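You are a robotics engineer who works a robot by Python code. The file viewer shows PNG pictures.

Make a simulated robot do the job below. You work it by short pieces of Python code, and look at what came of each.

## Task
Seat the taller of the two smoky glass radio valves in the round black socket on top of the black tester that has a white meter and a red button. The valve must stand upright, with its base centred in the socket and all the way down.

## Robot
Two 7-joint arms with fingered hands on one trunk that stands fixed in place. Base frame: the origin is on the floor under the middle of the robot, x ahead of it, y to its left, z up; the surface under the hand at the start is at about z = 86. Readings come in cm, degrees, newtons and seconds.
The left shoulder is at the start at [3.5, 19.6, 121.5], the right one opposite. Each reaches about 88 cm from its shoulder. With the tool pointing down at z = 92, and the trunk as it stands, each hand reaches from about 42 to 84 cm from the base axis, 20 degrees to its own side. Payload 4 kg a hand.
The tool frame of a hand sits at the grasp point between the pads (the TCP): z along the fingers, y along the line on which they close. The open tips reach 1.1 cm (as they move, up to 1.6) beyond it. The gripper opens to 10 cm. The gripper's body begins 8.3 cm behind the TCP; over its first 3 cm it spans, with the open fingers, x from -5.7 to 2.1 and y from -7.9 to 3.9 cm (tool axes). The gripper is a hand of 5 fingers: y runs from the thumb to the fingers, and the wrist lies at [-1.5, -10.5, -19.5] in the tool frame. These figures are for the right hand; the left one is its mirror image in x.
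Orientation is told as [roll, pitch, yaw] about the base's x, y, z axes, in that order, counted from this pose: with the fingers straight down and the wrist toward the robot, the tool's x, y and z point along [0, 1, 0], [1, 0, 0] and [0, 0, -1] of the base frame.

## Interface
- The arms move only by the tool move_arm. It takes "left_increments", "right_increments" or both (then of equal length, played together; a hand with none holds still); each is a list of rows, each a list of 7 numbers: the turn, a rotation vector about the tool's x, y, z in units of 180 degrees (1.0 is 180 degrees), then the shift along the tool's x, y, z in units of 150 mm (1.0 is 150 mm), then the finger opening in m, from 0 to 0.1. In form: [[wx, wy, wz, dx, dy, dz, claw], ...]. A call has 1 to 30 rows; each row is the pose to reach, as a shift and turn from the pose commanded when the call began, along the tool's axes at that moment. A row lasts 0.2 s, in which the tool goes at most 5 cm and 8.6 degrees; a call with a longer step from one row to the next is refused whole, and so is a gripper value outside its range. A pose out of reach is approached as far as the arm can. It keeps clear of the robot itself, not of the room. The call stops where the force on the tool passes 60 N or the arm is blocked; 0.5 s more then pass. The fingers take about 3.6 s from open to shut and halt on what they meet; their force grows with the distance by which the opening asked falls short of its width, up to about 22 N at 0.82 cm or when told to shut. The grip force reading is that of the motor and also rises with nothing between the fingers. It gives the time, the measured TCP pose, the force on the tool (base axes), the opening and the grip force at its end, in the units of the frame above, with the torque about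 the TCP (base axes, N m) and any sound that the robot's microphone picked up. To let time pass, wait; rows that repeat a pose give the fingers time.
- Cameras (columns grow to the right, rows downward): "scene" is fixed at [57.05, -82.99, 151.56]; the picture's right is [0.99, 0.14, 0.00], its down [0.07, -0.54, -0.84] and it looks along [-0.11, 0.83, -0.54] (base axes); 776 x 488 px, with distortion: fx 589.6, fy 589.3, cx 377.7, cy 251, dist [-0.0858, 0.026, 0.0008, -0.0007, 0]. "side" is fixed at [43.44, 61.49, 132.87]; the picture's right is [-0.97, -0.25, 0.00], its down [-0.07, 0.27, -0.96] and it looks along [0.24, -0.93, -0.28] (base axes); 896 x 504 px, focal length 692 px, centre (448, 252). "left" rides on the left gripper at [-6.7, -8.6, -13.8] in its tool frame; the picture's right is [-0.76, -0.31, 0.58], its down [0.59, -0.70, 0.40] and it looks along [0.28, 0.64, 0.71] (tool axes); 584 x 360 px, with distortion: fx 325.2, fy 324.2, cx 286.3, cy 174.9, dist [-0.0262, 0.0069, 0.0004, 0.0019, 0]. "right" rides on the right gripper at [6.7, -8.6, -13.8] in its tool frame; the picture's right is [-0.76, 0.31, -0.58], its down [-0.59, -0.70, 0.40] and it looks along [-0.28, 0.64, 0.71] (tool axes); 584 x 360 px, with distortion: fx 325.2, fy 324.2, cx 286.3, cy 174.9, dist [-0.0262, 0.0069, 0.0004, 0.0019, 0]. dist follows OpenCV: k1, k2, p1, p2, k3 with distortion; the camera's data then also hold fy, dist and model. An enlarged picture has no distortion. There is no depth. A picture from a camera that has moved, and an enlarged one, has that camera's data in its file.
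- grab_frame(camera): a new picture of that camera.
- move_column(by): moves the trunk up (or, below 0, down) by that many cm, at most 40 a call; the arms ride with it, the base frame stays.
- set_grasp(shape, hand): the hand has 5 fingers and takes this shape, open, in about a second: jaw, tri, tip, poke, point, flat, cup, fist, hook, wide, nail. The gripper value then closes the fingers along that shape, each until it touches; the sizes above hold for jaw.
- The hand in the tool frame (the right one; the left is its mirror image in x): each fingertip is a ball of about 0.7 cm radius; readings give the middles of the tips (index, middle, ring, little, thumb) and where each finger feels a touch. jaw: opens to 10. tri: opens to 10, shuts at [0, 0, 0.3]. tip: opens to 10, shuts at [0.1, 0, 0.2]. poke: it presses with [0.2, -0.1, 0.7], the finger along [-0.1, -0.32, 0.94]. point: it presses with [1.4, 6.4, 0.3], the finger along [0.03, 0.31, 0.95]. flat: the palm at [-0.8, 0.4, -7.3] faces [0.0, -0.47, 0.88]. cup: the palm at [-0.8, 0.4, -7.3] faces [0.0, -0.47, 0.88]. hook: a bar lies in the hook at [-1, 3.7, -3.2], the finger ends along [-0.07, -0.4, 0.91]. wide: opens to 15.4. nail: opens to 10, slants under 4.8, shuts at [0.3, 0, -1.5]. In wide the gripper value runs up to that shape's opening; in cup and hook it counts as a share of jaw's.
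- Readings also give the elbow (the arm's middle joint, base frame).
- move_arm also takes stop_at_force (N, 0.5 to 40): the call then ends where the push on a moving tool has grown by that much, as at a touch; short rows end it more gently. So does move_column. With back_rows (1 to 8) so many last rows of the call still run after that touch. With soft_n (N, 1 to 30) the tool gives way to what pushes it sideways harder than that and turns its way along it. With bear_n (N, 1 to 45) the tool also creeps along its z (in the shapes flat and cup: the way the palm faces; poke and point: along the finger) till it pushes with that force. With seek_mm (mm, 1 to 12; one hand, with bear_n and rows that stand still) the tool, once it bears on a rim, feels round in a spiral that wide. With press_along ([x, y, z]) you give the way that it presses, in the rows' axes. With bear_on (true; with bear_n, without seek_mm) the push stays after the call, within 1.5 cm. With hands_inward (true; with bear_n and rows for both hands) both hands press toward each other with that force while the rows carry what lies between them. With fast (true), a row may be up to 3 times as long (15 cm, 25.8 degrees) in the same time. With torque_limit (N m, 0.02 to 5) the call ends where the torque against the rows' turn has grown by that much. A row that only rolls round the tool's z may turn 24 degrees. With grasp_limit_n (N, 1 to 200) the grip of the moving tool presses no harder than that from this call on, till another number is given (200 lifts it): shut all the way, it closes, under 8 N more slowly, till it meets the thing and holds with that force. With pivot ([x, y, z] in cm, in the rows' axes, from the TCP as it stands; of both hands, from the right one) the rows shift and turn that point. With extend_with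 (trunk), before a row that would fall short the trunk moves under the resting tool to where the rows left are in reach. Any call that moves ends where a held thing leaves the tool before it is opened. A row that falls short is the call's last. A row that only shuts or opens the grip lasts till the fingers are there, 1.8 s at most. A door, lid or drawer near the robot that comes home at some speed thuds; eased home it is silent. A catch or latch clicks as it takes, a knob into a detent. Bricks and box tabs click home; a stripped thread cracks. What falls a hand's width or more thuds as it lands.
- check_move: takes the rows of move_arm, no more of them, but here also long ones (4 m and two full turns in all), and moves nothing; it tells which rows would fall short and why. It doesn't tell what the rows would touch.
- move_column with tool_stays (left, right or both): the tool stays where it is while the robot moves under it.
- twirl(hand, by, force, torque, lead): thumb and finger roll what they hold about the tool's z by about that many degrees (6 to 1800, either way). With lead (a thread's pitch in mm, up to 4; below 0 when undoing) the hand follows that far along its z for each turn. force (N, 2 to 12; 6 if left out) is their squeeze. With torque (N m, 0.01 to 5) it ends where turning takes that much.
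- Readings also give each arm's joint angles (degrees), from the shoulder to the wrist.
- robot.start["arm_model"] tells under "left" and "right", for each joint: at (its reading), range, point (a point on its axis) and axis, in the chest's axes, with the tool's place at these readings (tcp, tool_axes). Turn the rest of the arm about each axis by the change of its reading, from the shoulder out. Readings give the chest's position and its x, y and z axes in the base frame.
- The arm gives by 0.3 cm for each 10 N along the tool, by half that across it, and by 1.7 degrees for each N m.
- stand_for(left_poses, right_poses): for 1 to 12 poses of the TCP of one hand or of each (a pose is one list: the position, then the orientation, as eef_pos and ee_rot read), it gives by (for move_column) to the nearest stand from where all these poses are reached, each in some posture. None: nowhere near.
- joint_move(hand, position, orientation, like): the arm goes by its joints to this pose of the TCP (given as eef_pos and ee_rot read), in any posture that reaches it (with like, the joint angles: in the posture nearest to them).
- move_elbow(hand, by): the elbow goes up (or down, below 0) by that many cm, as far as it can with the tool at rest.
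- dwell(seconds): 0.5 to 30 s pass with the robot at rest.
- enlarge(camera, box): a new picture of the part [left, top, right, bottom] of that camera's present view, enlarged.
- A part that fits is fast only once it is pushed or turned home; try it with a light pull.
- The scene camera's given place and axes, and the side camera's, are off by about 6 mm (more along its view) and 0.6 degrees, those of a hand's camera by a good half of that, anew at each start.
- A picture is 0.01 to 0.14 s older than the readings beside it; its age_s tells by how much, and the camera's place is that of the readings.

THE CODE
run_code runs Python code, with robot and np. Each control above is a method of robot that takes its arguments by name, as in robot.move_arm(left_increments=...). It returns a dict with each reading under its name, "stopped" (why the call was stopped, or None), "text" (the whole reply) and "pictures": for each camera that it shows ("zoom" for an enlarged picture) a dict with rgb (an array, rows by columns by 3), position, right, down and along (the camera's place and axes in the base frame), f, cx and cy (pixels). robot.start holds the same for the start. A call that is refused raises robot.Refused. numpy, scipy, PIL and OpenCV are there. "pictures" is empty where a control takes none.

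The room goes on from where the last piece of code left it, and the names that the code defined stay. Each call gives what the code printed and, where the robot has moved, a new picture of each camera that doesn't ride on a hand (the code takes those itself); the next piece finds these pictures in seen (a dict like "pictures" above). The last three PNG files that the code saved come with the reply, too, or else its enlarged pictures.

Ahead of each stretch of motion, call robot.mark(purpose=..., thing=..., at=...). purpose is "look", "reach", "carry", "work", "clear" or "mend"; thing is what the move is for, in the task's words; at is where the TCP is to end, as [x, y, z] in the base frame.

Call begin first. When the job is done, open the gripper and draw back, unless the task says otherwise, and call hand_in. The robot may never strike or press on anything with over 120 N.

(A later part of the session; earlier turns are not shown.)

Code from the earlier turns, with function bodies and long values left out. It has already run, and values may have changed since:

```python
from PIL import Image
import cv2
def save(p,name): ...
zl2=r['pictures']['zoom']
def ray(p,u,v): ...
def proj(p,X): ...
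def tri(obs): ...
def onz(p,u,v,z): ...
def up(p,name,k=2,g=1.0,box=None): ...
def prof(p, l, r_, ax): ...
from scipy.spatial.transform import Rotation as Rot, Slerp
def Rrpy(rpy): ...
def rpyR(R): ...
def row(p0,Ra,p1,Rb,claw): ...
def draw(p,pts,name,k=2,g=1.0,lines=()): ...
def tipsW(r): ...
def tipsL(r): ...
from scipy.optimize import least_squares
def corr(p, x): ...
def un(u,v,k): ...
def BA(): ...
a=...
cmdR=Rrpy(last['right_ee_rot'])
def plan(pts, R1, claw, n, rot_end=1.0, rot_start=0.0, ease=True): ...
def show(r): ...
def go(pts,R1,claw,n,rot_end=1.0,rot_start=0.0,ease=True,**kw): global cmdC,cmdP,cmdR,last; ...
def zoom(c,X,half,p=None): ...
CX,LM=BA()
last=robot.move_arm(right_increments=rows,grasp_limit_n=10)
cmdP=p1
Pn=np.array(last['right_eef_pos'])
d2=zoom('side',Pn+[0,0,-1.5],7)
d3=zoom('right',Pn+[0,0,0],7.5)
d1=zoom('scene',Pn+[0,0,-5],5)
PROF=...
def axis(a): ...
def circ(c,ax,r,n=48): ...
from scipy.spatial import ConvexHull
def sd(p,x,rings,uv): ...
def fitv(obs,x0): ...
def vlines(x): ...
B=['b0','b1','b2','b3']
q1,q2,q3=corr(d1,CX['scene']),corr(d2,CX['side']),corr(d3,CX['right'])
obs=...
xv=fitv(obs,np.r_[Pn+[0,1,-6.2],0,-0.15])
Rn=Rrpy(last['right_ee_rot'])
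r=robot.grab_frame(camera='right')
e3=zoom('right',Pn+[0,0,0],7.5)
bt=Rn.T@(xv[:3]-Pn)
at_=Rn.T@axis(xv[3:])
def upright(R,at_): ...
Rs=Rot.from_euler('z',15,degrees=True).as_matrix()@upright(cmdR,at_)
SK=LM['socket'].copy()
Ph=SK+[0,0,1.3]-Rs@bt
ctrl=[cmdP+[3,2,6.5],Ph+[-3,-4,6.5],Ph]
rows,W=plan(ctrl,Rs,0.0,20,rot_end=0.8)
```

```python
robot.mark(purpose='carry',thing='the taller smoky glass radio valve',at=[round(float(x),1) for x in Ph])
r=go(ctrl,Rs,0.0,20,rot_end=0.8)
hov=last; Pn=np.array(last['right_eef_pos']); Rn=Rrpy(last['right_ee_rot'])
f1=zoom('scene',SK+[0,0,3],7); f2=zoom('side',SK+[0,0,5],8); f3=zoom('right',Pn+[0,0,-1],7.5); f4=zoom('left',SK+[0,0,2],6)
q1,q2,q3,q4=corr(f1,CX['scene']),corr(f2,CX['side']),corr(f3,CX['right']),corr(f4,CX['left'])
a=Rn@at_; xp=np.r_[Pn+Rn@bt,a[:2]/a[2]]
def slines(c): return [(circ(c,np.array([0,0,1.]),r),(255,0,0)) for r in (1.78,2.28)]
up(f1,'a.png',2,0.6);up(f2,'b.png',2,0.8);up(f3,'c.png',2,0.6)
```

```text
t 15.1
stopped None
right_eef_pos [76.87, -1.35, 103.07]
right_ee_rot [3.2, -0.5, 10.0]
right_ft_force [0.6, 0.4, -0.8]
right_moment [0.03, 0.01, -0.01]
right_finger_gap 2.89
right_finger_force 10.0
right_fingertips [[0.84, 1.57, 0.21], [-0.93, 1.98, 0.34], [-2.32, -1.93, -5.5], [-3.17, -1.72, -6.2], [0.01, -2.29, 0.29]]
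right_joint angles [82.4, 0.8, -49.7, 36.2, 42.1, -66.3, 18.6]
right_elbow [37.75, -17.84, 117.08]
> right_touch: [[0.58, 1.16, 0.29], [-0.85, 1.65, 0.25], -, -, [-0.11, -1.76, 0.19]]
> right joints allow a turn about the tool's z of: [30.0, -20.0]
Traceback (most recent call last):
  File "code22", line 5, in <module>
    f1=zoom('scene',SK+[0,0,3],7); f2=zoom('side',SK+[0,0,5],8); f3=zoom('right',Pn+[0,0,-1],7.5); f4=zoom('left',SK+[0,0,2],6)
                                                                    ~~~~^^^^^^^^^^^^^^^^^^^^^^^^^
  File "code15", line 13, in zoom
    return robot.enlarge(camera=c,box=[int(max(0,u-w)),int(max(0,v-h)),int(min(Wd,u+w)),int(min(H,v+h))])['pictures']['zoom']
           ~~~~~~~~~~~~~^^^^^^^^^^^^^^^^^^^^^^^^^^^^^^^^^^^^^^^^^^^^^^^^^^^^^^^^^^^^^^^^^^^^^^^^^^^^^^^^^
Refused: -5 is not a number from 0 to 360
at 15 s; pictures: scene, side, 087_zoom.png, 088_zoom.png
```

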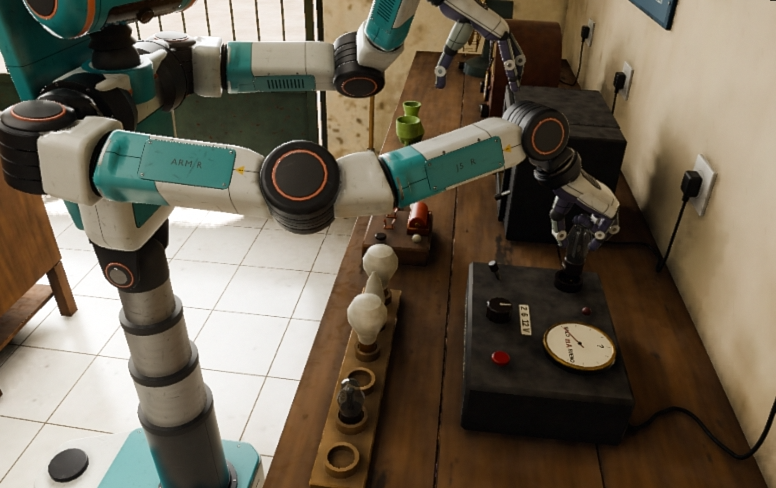

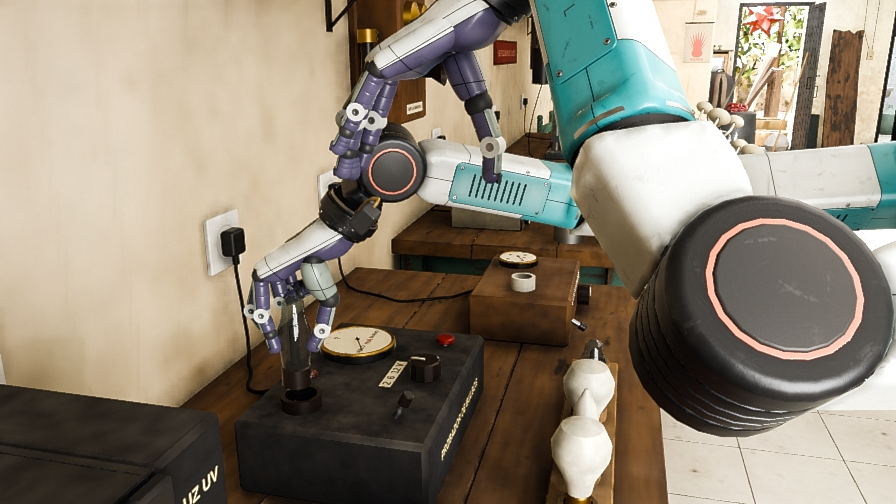

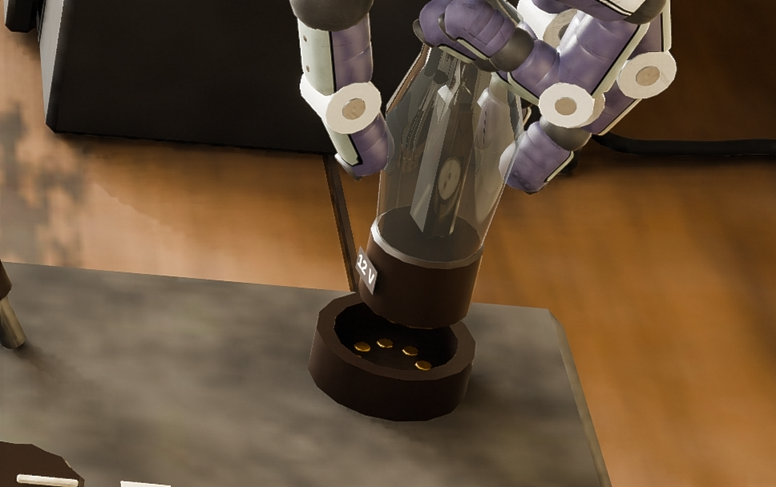

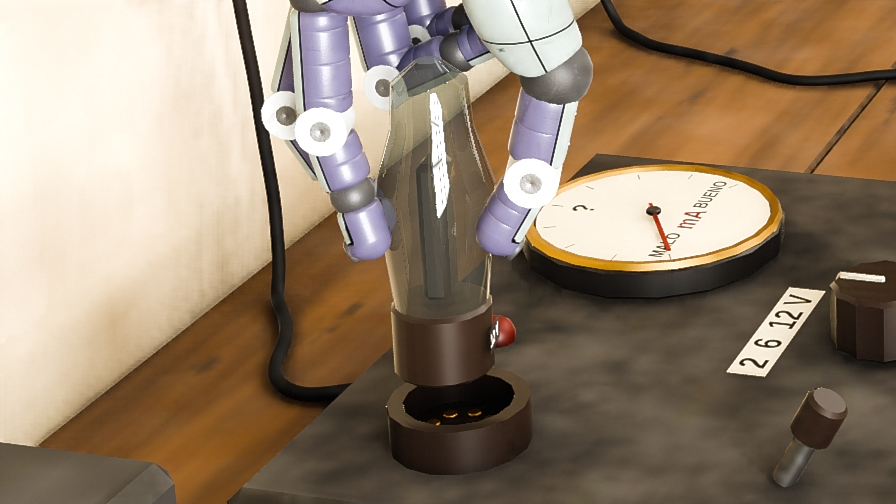

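```python
def hz(c,X,half): return zoom(c,X,half,robot.grab_frame(camera=c)['pictures'][c])
f3=hz('right',Pn+[0,0,-1],6); f4=hz('left',SK+[0,0,3],6)
q1,q2,q3,q4=corr(f1,CX['scene']),corr(f2,CX['side']),corr(f3,CX['right']),corr(f4,CX['left'])
a=Rn@at_; xp=np.r_[Pn+Rn@bt,a[:2]/a[2]]; print(xp)
def slines(c): return [(circ(c,np.array([0,0,1.]),r),(255,0,0)) for r in (1.78,2.28)]
up(f3,'c.png',2,0.6);up(f4,'b.png',2,0.6)
up(f1,'t1.png',2,0.6,box=[280,0,600,487]);up(f2,'t2.png',2,0.8,box=[290,0,610,487])
Image.fromarray(np.hstack([np.array(Image.open('t1.png')),np.array(Image.open('t2.png'))])).save('a.png')
up(f4,'b.png',2,0.6);up(f3,'c.png',2,0.6)
```

```text
[ 7.66878098e+01 -1.94834196e+00  9.77871694e+01 -4.58171707e-04
 -3.76393281e-04]
at 15 s; pictures: a.png, b.png, c.png
```

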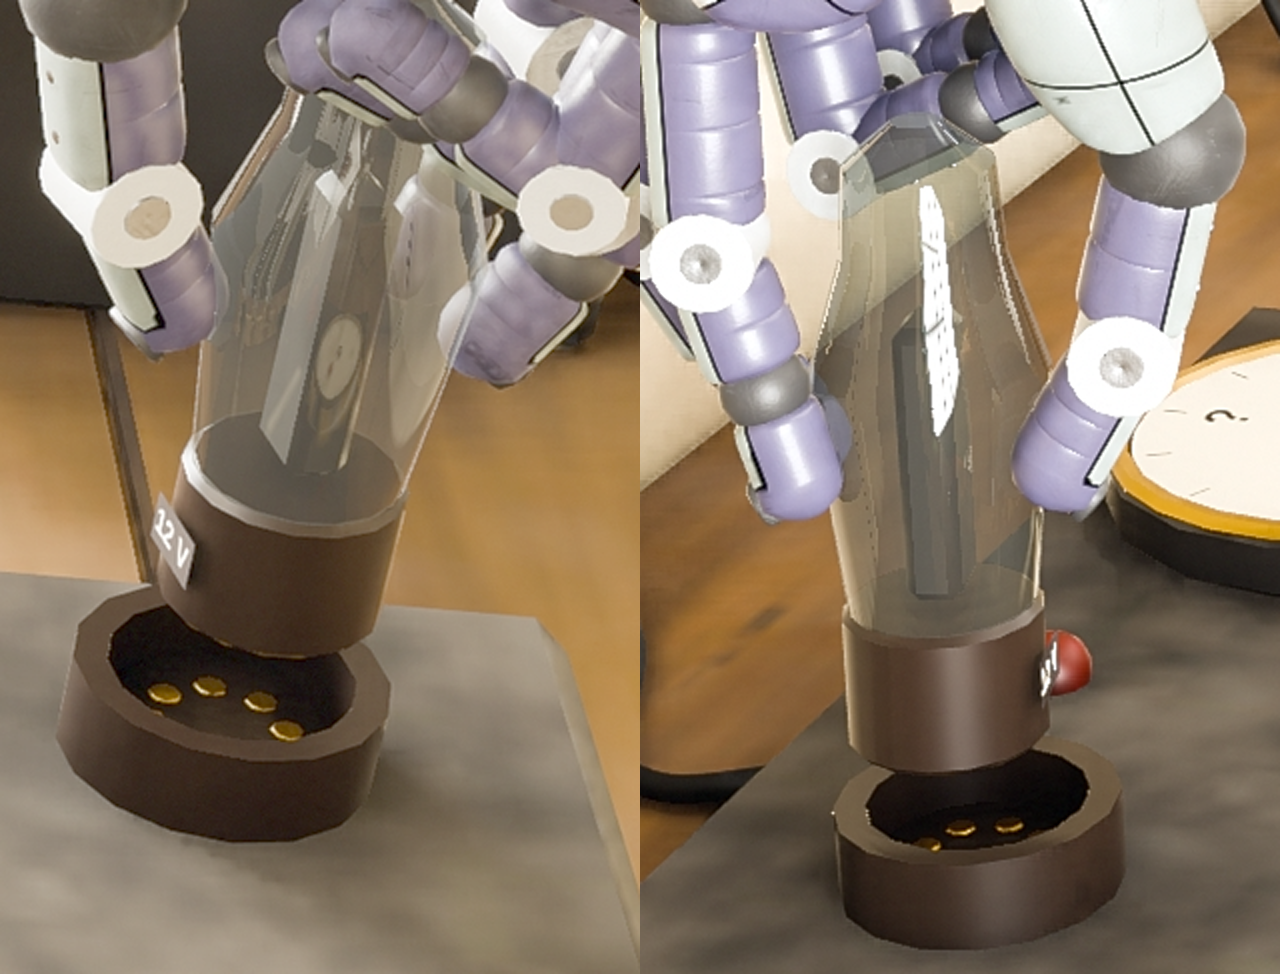

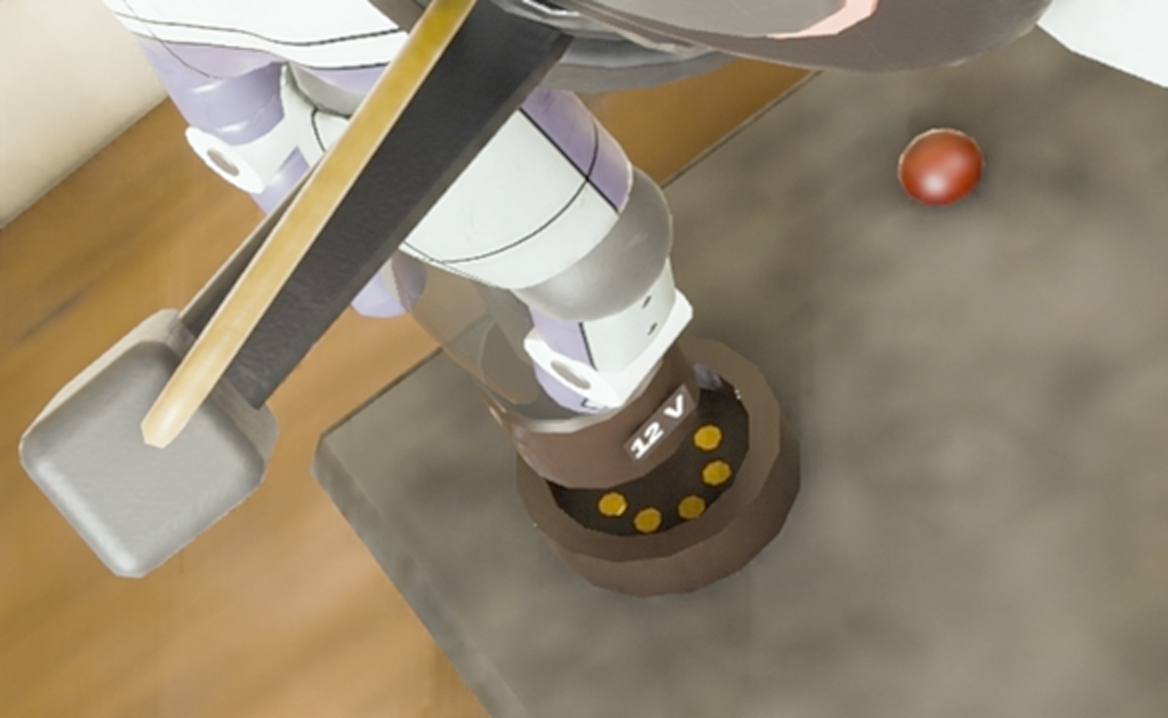

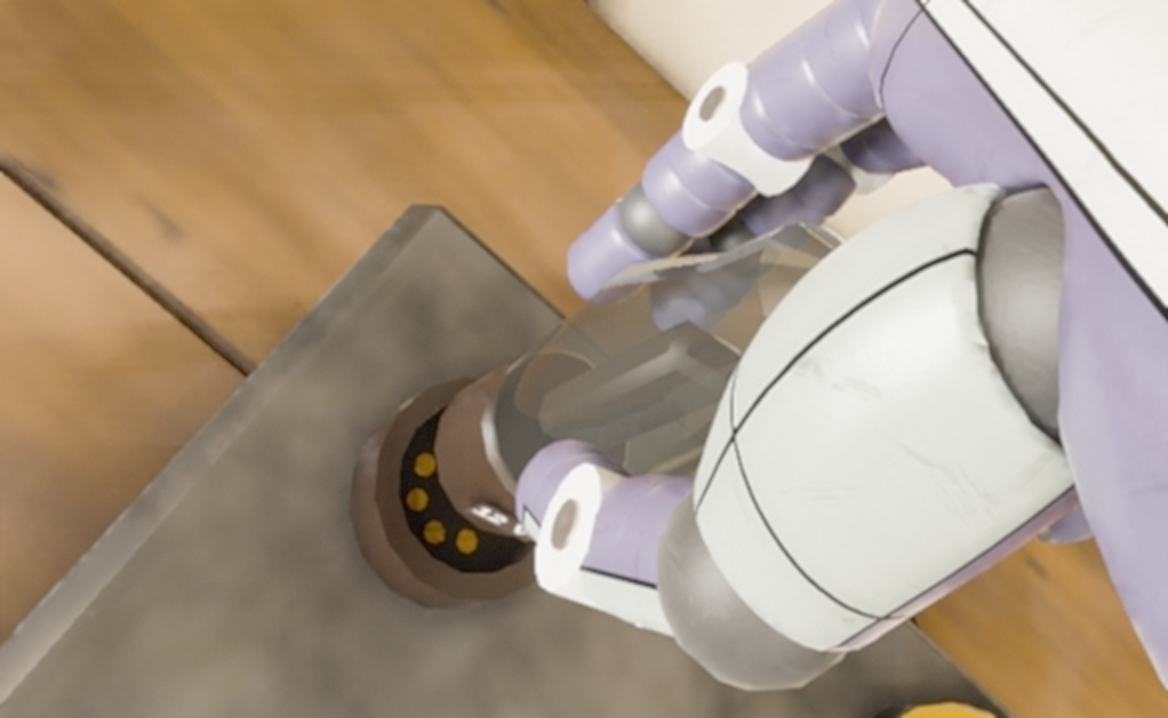

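```python
PROF['so']=(0,2.285);PROF['si']=(0,1.79)
def vlines(x):
    ax=axis(x[3:5]);return [(circ(x[:3]+ax*h,ax,r),(0,255,0)) for k,(h,r) in PROF.items() if k not in('so','si')]
def anchor(q,k,outer,inner):
    def mk(t):
        q_=dict(q);q_['position']=q['position']+t[0]*q['right']+t[1]*q['down'];return q_
    xs=np.r_[SK,0,0]
    s=least_squares(lambda t:np.r_[sd(mk(t),xs,['so'],np.array([un(*u,k) for u in outer])),sd(mk(t),xs,['si'],np.array([un(*u,k) for u in inner]))],[0,0])
    print('anchor',s.x.round(2),s.fun.round(2));return mk(s.x)
L=lambda P:[(u+560,v) for u,v in P]; Rr=lambda P:[(u-640+580,v) for u,v in P]
q1=anchor(corr(f1,CX['scene']),2,L([(80,624),(74,657),(90,694),(127,726),(235,761),(294,761),(346,748),(380,724),(392,690),(108,598)]),L([(108,660),(122,688),(192,729),(281,742),(321,732),(356,687)]))
q2=anchor(corr(f2,CX['side']),2,Rr([(834,812),(839,835),(871,854),(920,865),(982,865),(1042,853),(1091,833),(1120,807),(1124,783),(1100,754)]),Rr([(866,810),(872,828),(896,843),(982,851),(1066,826),(1090,785)]))
q3=anchor(corr(f3,CX['right']),2,[(404,405),(383,441),(375,487),(383,531),(406,570),(441,593),(482,600)],[(418,428),(402,470),(403,510),(420,544),(447,567),(483,573),(516,563)])
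q4=anchor(corr(f4,CX['left']),2,[(517,483),(530,521),(563,550),(613,563),(668,556),(721,532),(762,493),(780,447),(778,402),(757,365),(719,342)],[(551,485),(558,510),(585,530),(625,538),(668,532),(709,510),(738,480),(750,440),(745,402)])
obs=[(q1,2,B,L([(181,470),(158,590),(172,612),(205,637),(250,653),(300,657),(345,649),(372,632),(385,590),(403,515)])),
(q1,2,['b2'],L([(193,491),(222,515),(265,532),(315,537),(360,533),(392,518)])),
(q1,2,['b3','bulge'],L([(193,425),(199,360),(412,470),(445,385)])),
(q1,2,['neck','bulge'],L([(225,195),(268,125)])),
(q2,2,B,Rr([(843,620),(848,735),(865,757),(900,770),(945,773),(990,766),(1030,750),(1049,720),(1044,610)])),
(q2,2,['b2'],Rr([(862,633),(895,643),(940,645),(985,639),(1025,623)])),
(q2,2,['b3','bulge'],Rr([(833,520),(847,595),(1044,520),(1040,585)])),
(q2,2,['neck','bulge'],Rr([(818,345),(835,280),(1018,280),(1046,360)])),
(q2,2,['neck','dome'],Rr([(839,180),(840,240),(997,170),(1006,235)])),
(q2,2,['top','dome'],Rr([(915,113),(868,140),(970,135)])),
(q3,2,B,[(495,369),(462,391),(441,417),(434,452),(441,488),(458,513),(484,531),(512,537)]),
(q3,2,['b2'],[(481,425),(486,458),(503,486)]),
(q3,2,['b3','bulge'],[(540,343),(580,310)]),(q3,2,['neck','dome'],[(750,241),(780,226)]),
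(q4,2,B,[(497,421),(520,456),(545,479),(580,489),(622,483),(661,464),(690,432),(700,397),(690,362)])]
xv=fitv(obs,xp); print('offset from socket',(xv[:3]-SK).round(2))
for i,(q,k) in enumerate([(q1,2),(q2,2),(q3,2),(q4,2)]): draw(q,[],f't{i}.png',k,0.6,vlines(xv)+slines(SK))
I=[np.array(Image.open(f't{i}.png')) for i in range(4)]
Image.fromarray(np.hstack([I[0][:974,560:1200],I[1][:974,580:1220]])).save('a.png')
Image.fromarray(np.hstack([I[2][:,300:900],I[3][:,300:900]])).save('b.png')
import os
for i in range(4): os.remove(f't{i}.png')
```

```text
anchor [0.03 0.01] [ 0.02 -0.    0.03  0.05  0.02 -0.   -0.02  0.    0.06  0.04 -0.   -0.
 -0.02  0.01 -0.    0.03]
anchor [-0.02 -0.03] [ 0.05  0.07 -0.   -0.02 -0.02 -0.02  0.03  0.07  0.06  0.04  0.04  0.03
  0.   -0.01  0.02  0.01]
anchor [-0.1  -0.11] [ 0.05  0.01  0.    0.01  0.04  0.01  0.   -0.01 -0.05 -0.02 -0.02  0.01
 -0.02  0.01]
anchor [ 0.06 -0.01] [ 0.03  0.06  0.05  0.01 -0.03 -0.01  0.02  0.01  0.03  0.06  0.05 -0.05
  0.05  0.03 -0.    0.   -0.01  0.02 -0.02  0.03]
base [76.83 -1.91 97.55] tilt deg x,y [ 0.  -0.8] res [-0.04  0.    0.   -0.   -0.01 -0.03 -0.01  0.01  0.01  0.    0.06  0.08
  0.07  0.02  0.01 -0.01  0.01  0.    0.06  0.06 -0.04 -0.04  0.01  0.05
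 -0.03 -0.07 -0.07 -0.06 -0.02 -0.04 -0.02 -0.08 -0.07 -0.06 -0.04 -0.03
  0.    0.01  0.04  0.04 -0.02 -0.03 -0.02 -0.06 -0.   -0.02  0.01  0.02
 -0.07 -0.06 -0.02  0.01 -0.01  0.02  0.02  0.04  0.03  0.02  0.04  0.04
  0.07  0.04  0.01 -0.04  0.05  0.07  0.02  0.03  0.01 -0.   -0.03 -0.01
 -0.    0.   -0.01]
offset from socket [0.31 0.18 1.2 ]
at 15 s; pictures: a.png, b.png
```

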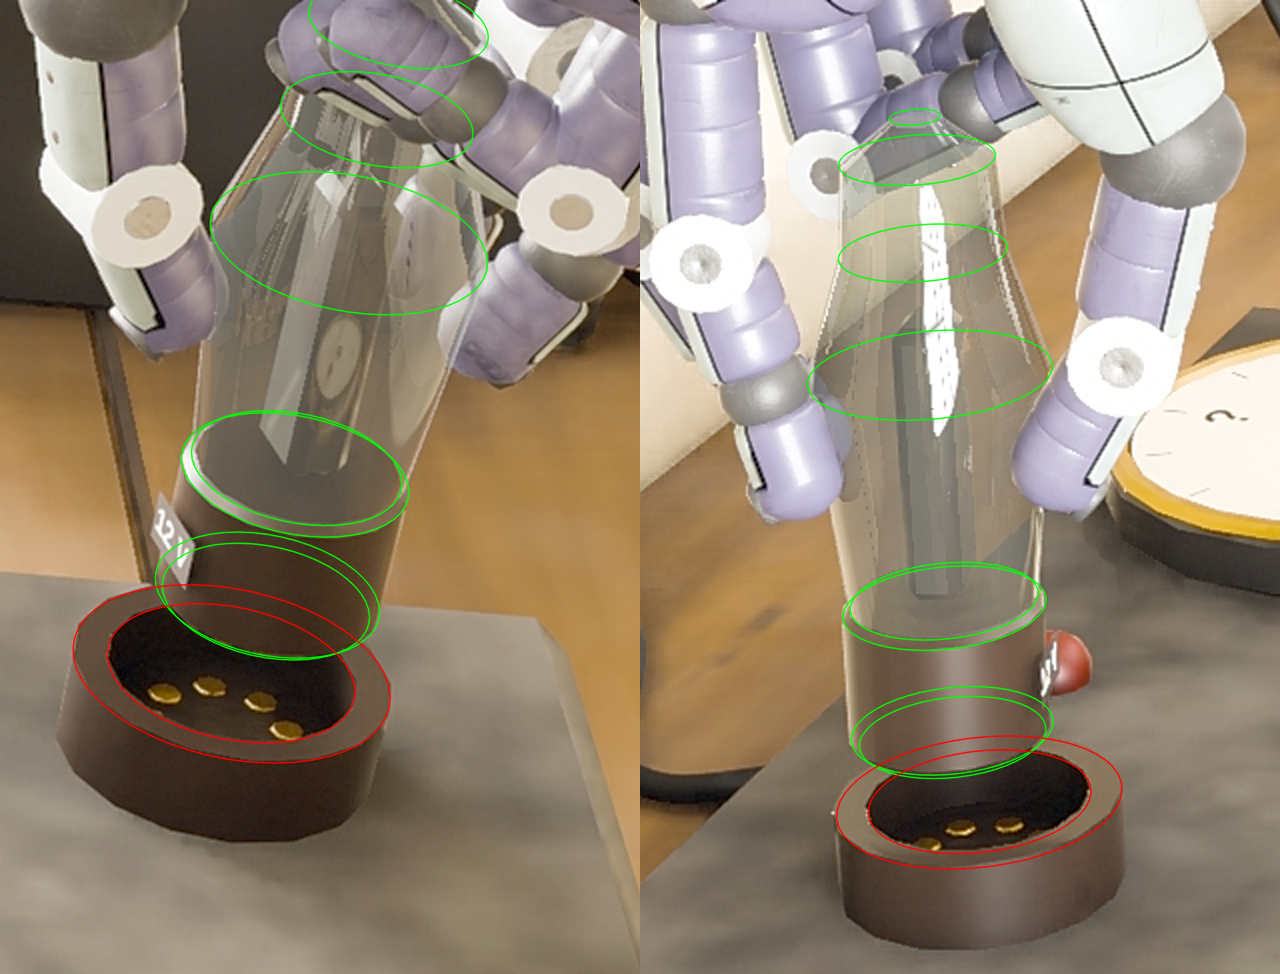

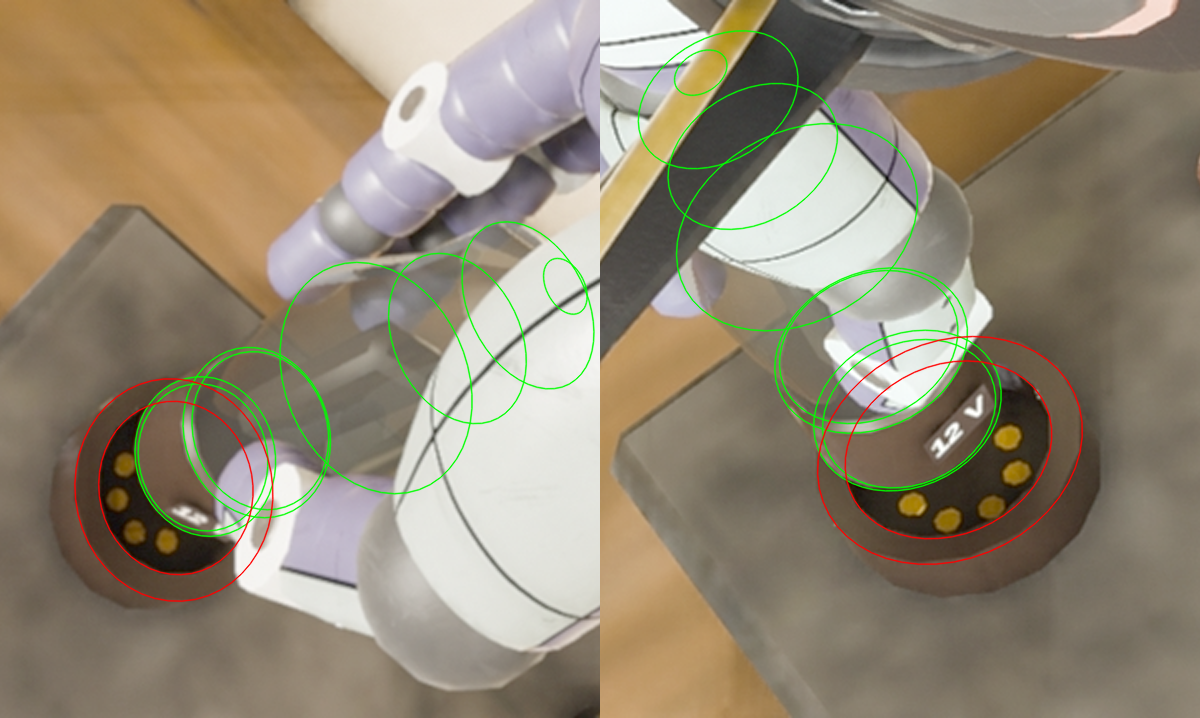

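```python
o,d=ray(corr(zl2,CX['left']),265.5,181.5); t=((SK[:2]-o[:2])@d[:2])/(d[:2]@d[:2]); print('socket floor',o+t*d)
robot.mark(purpose='carry',thing='the taller smoky glass radio valve',at=[76.5,-1.6,100.3])
xprev=xv.copy()
r=go([cmdP+[-0.31,-0.16,-0.3],cmdP+[-0.31,-0.16,-0.9]],cmdR,0.0,3)
Pn=np.array(last['right_eef_pos'])
def views(x,name1='a.png',name2='b.png'):
    g1=zoom('scene',SK+[0,0,3],7); g2=zoom('side',SK+[0,0,5],8); g4=hz('left',SK+[0,0,3],6); g3=hz('right',SK,4)
    def withcam(g,q):
        g=dict(g)
        for k in ('position','right','down','along'): g[k]=q[k]
        return g
    Q=[withcam(g1,q1),withcam(g2,q2),corr(g3,CX['right']),withcam(g4,q4)]
    for i,q in enumerate(Q): draw(q,[],f't{i}.png',2,0.6,(vlines(x)+slines(SK)) if i!=2 else [])
    I=[np.array(Image.open(f't{i}.png')) for i in range(4)]
    for i in range(4): os.remove(f't{i}.png')
    Image.fromarray(np.hstack([I[0][:974,560:1200],I[1][:974,580:1220]])).save(name1)
    Image.fromarray(np.hstack([I[2][:,250:950],I[3][:,300:900]])).save(name2)
    return Q
x=xprev.copy(); x[:3]+=[-0.31,-0.16,-0.9]; Q=views(x)
```

```text
socket floor [76.52846661 -2.03578502 95.43423216]
t 16.0
stopped None
right_eef_pos [76.61, -1.6, 102.07]
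right_ee_rot [3.2, -0.5, 10.0]
right_ft_force [-0.2, 0.0, -0.1]
right_moment [0.02, 0.02, -0.02]
right_finger_gap 2.89
right_finger_force 9.4
right_fingertips [[0.84, 1.57, 0.21], [-0.93, 1.98, 0.34], [-2.32, -1.93, -5.5], [-3.17, -1.72, -6.2], [0.01, -2.29, 0.29]]
right_joint angles [80.5, 2.3, -49.9, 39.6, 41.6, -66.8, 19.8]
right_elbow [37.3, -18.55, 116.06]
> right_touch: [[0.55, 1.2, 0.34], [-0.84, 1.64, 0.32], -, -, [-0.08, -1.74, 0.23]]
> right joints allow a turn about the tool's z of: [40.0, -30.0]
at 16 s; pictures: scene, side, a.png, b.png
```

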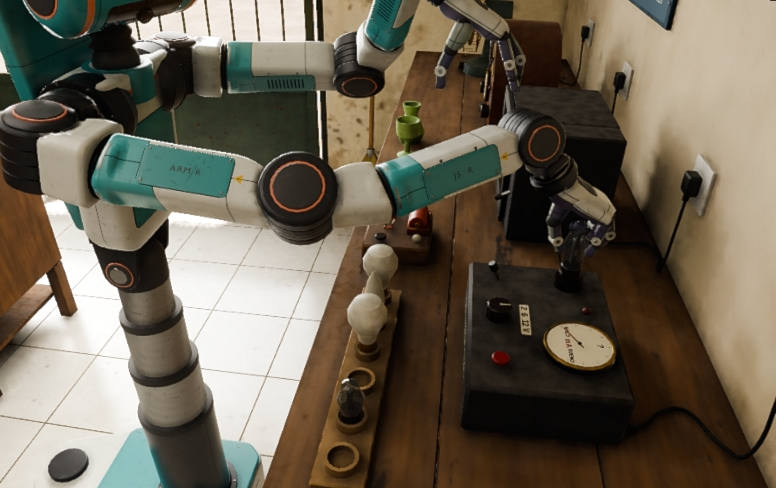

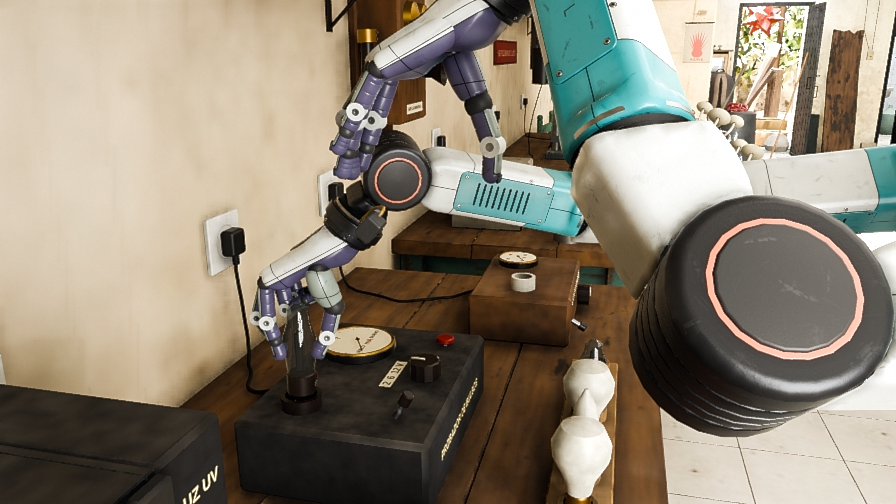

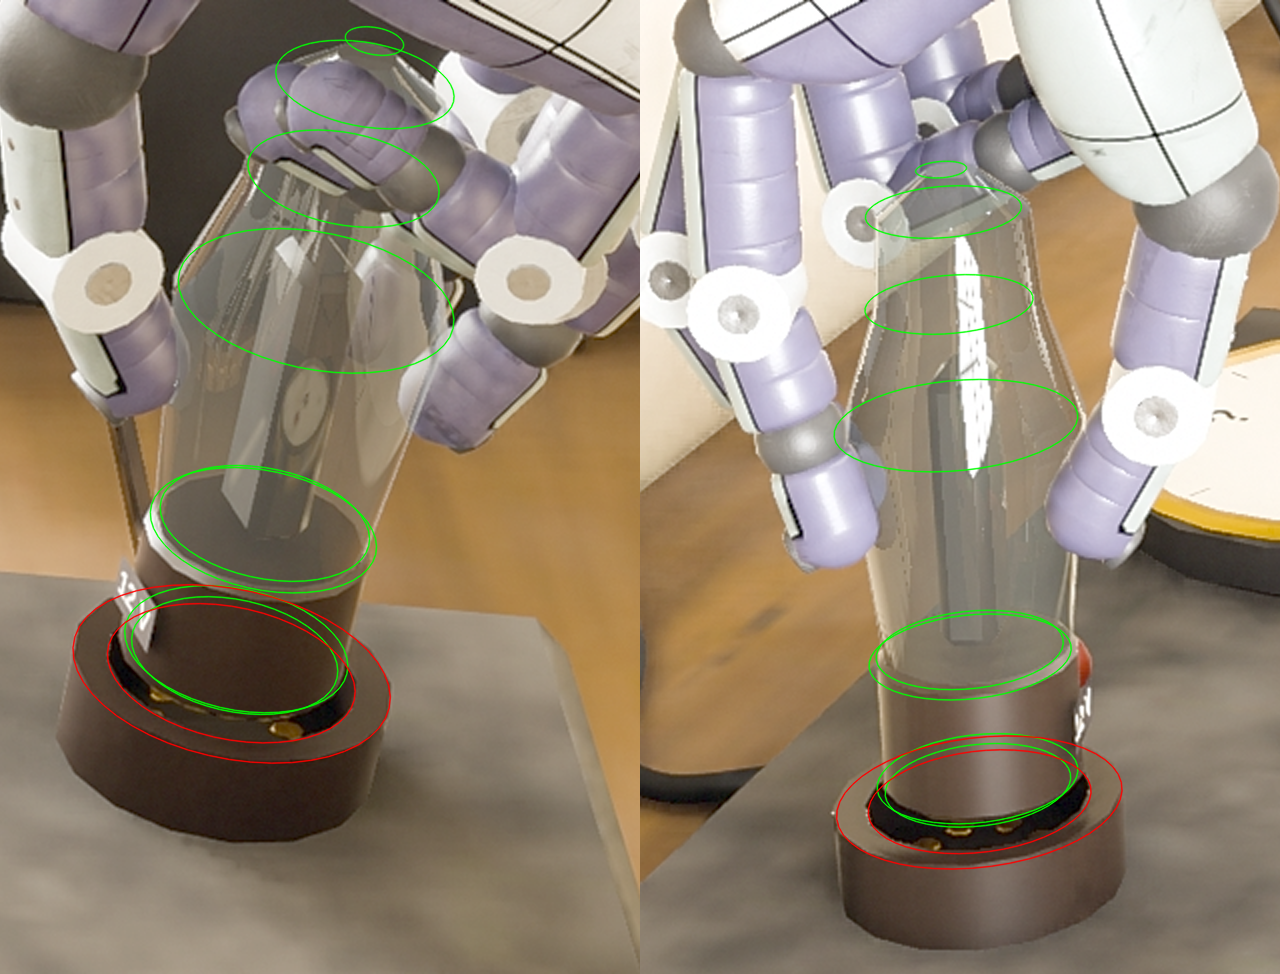

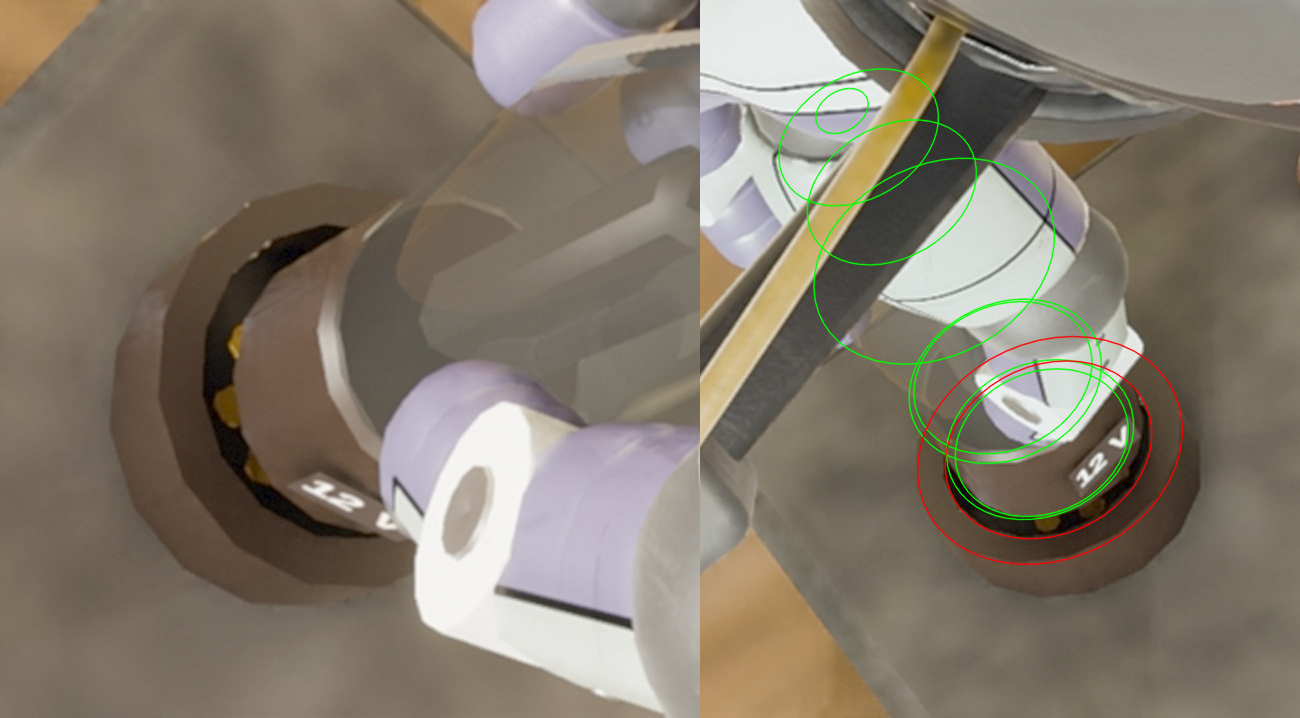

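```python
robot.mark(purpose='carry',thing='the taller smoky glass radio valve',at=[76.6,-1.6,100.7])
P_before=np.array(last['right_eef_pos'])
r=go([cmdP+[0.06,0.01,-0.2],cmdP+[0.06,0.01,-1.7]],cmdR,0.0,8,ease=False,stop_at_force=4)
dP=np.array(last['right_eef_pos'])-P_before; print(dP)
x=np.r_[SK+[0,0,-1.0],0,0]; Q=views(x)
```

```text
t 17.4
stopped stopped in row 4 (right hand): the force on the tool changed by as much as was asked; the commanded pose now lies on the row's line, as far along as the tool got
right_eef_pos [76.44, -1.64, 101.77]
right_ee_rot [3.2, -0.5, 10.0]
right_ft_force [0.0, 1.1, 0.4]
right_moment [-0.01, -0.01, 0.0]
right_finger_gap 2.89
right_finger_force 9.8
right_fingertips [[0.84, 1.57, 0.21], [-0.81, 1.99, 0.34], [-2.32, -1.93, -5.5], [-3.17, -1.72, -6.2], [0.02, -2.29, 0.16]]
right_joint angles [80.4, 2.1, -49.8, 39.3, 41.4, -66.5, 19.7]
right_elbow [37.69, -18.41, 115.75]
> right_touch: [[0.52, 1.18, 0.31], [-0.88, 1.65, 0.25], -, -, [-0.11, -1.8, 0.26]]
> right joints allow a turn about the tool's z of: [40.0, -20.0]
> stopped in row 4 (right hand): the force on the tool changed by as much as was asked; the commanded pose now lies on the row's line, as far along as the tool got
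[-0.17 -0.04 -0.3 ]
at 17 s; pictures: scene, side, a.png, b.png
```

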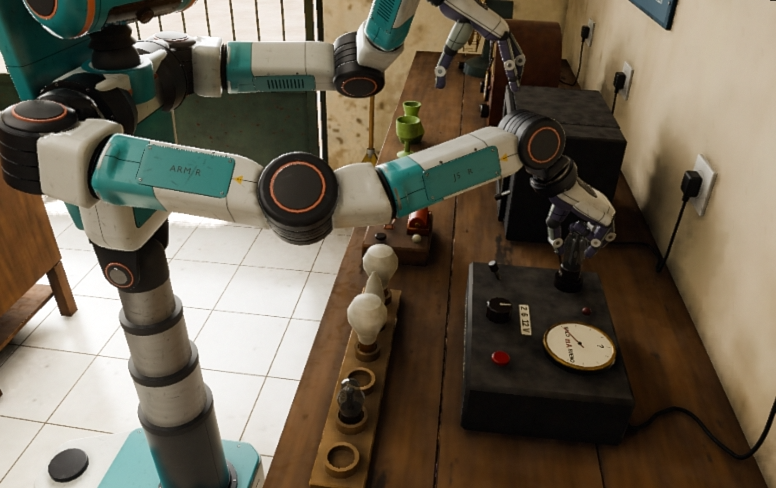

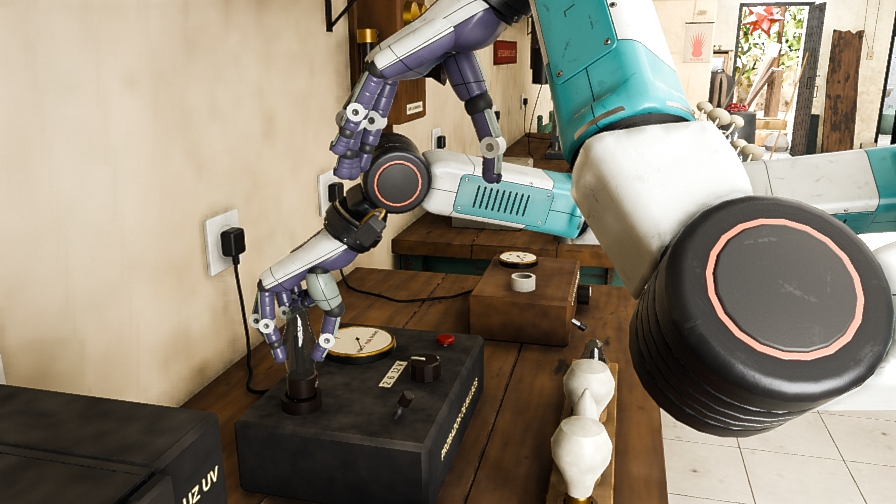

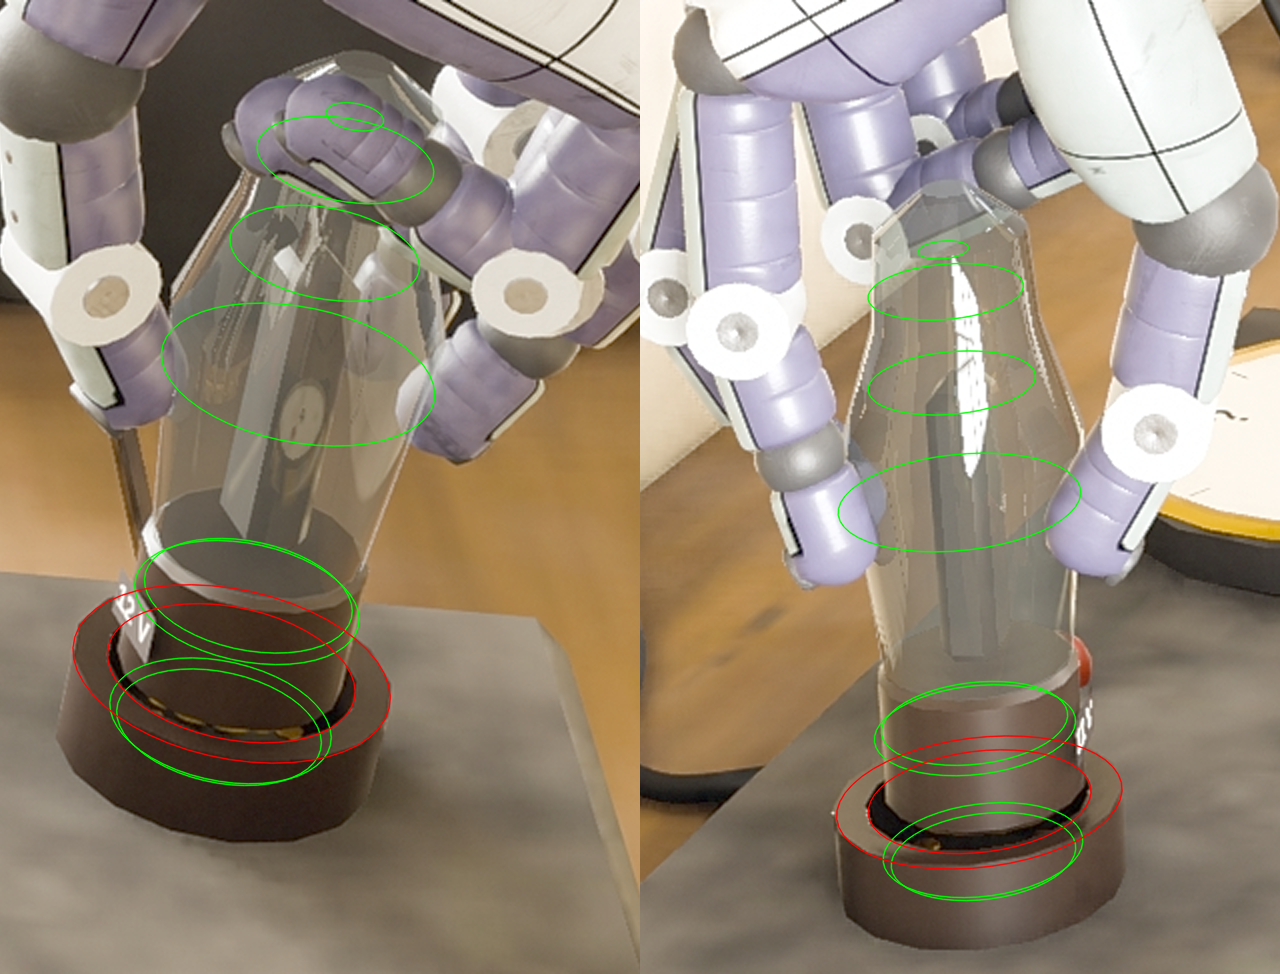

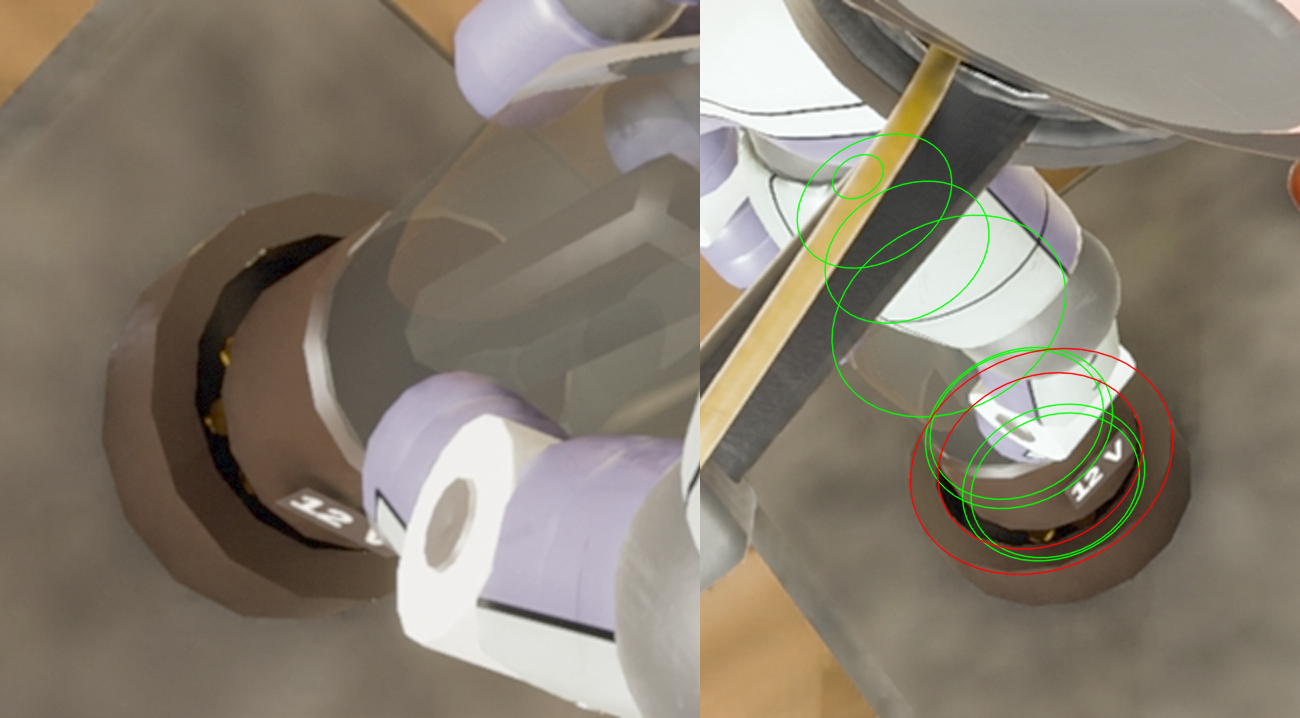

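```python
h1=robot.enlarge(camera='scene',box=[505,232,634,313])['pictures']['zoom']
h2=robot.enlarge(camera='side',box=[226,350,375,434])['pictures']['zoom']
h3=hz('right',SK,2.8); h4=hz('left',SK,4)
up(h1,'t1.png',3,0.5,box=[270,90,510,380]);up(h2,'t2.png',3,0.6,box=[330,100,570,390])
Image.fromarray(np.hstack([np.array(Image.open('t1.png')),np.array(Image.open('t2.png'))])).save('a.png')
os.remove('t1.png');os.remove('t2.png')
up(h4,'b.png',3,0.6,box=[150,40,450,320]);up(h3,'c.png',2,0.6)
```

```text
at 17 s; pictures: a.png, b.png, c.png
```

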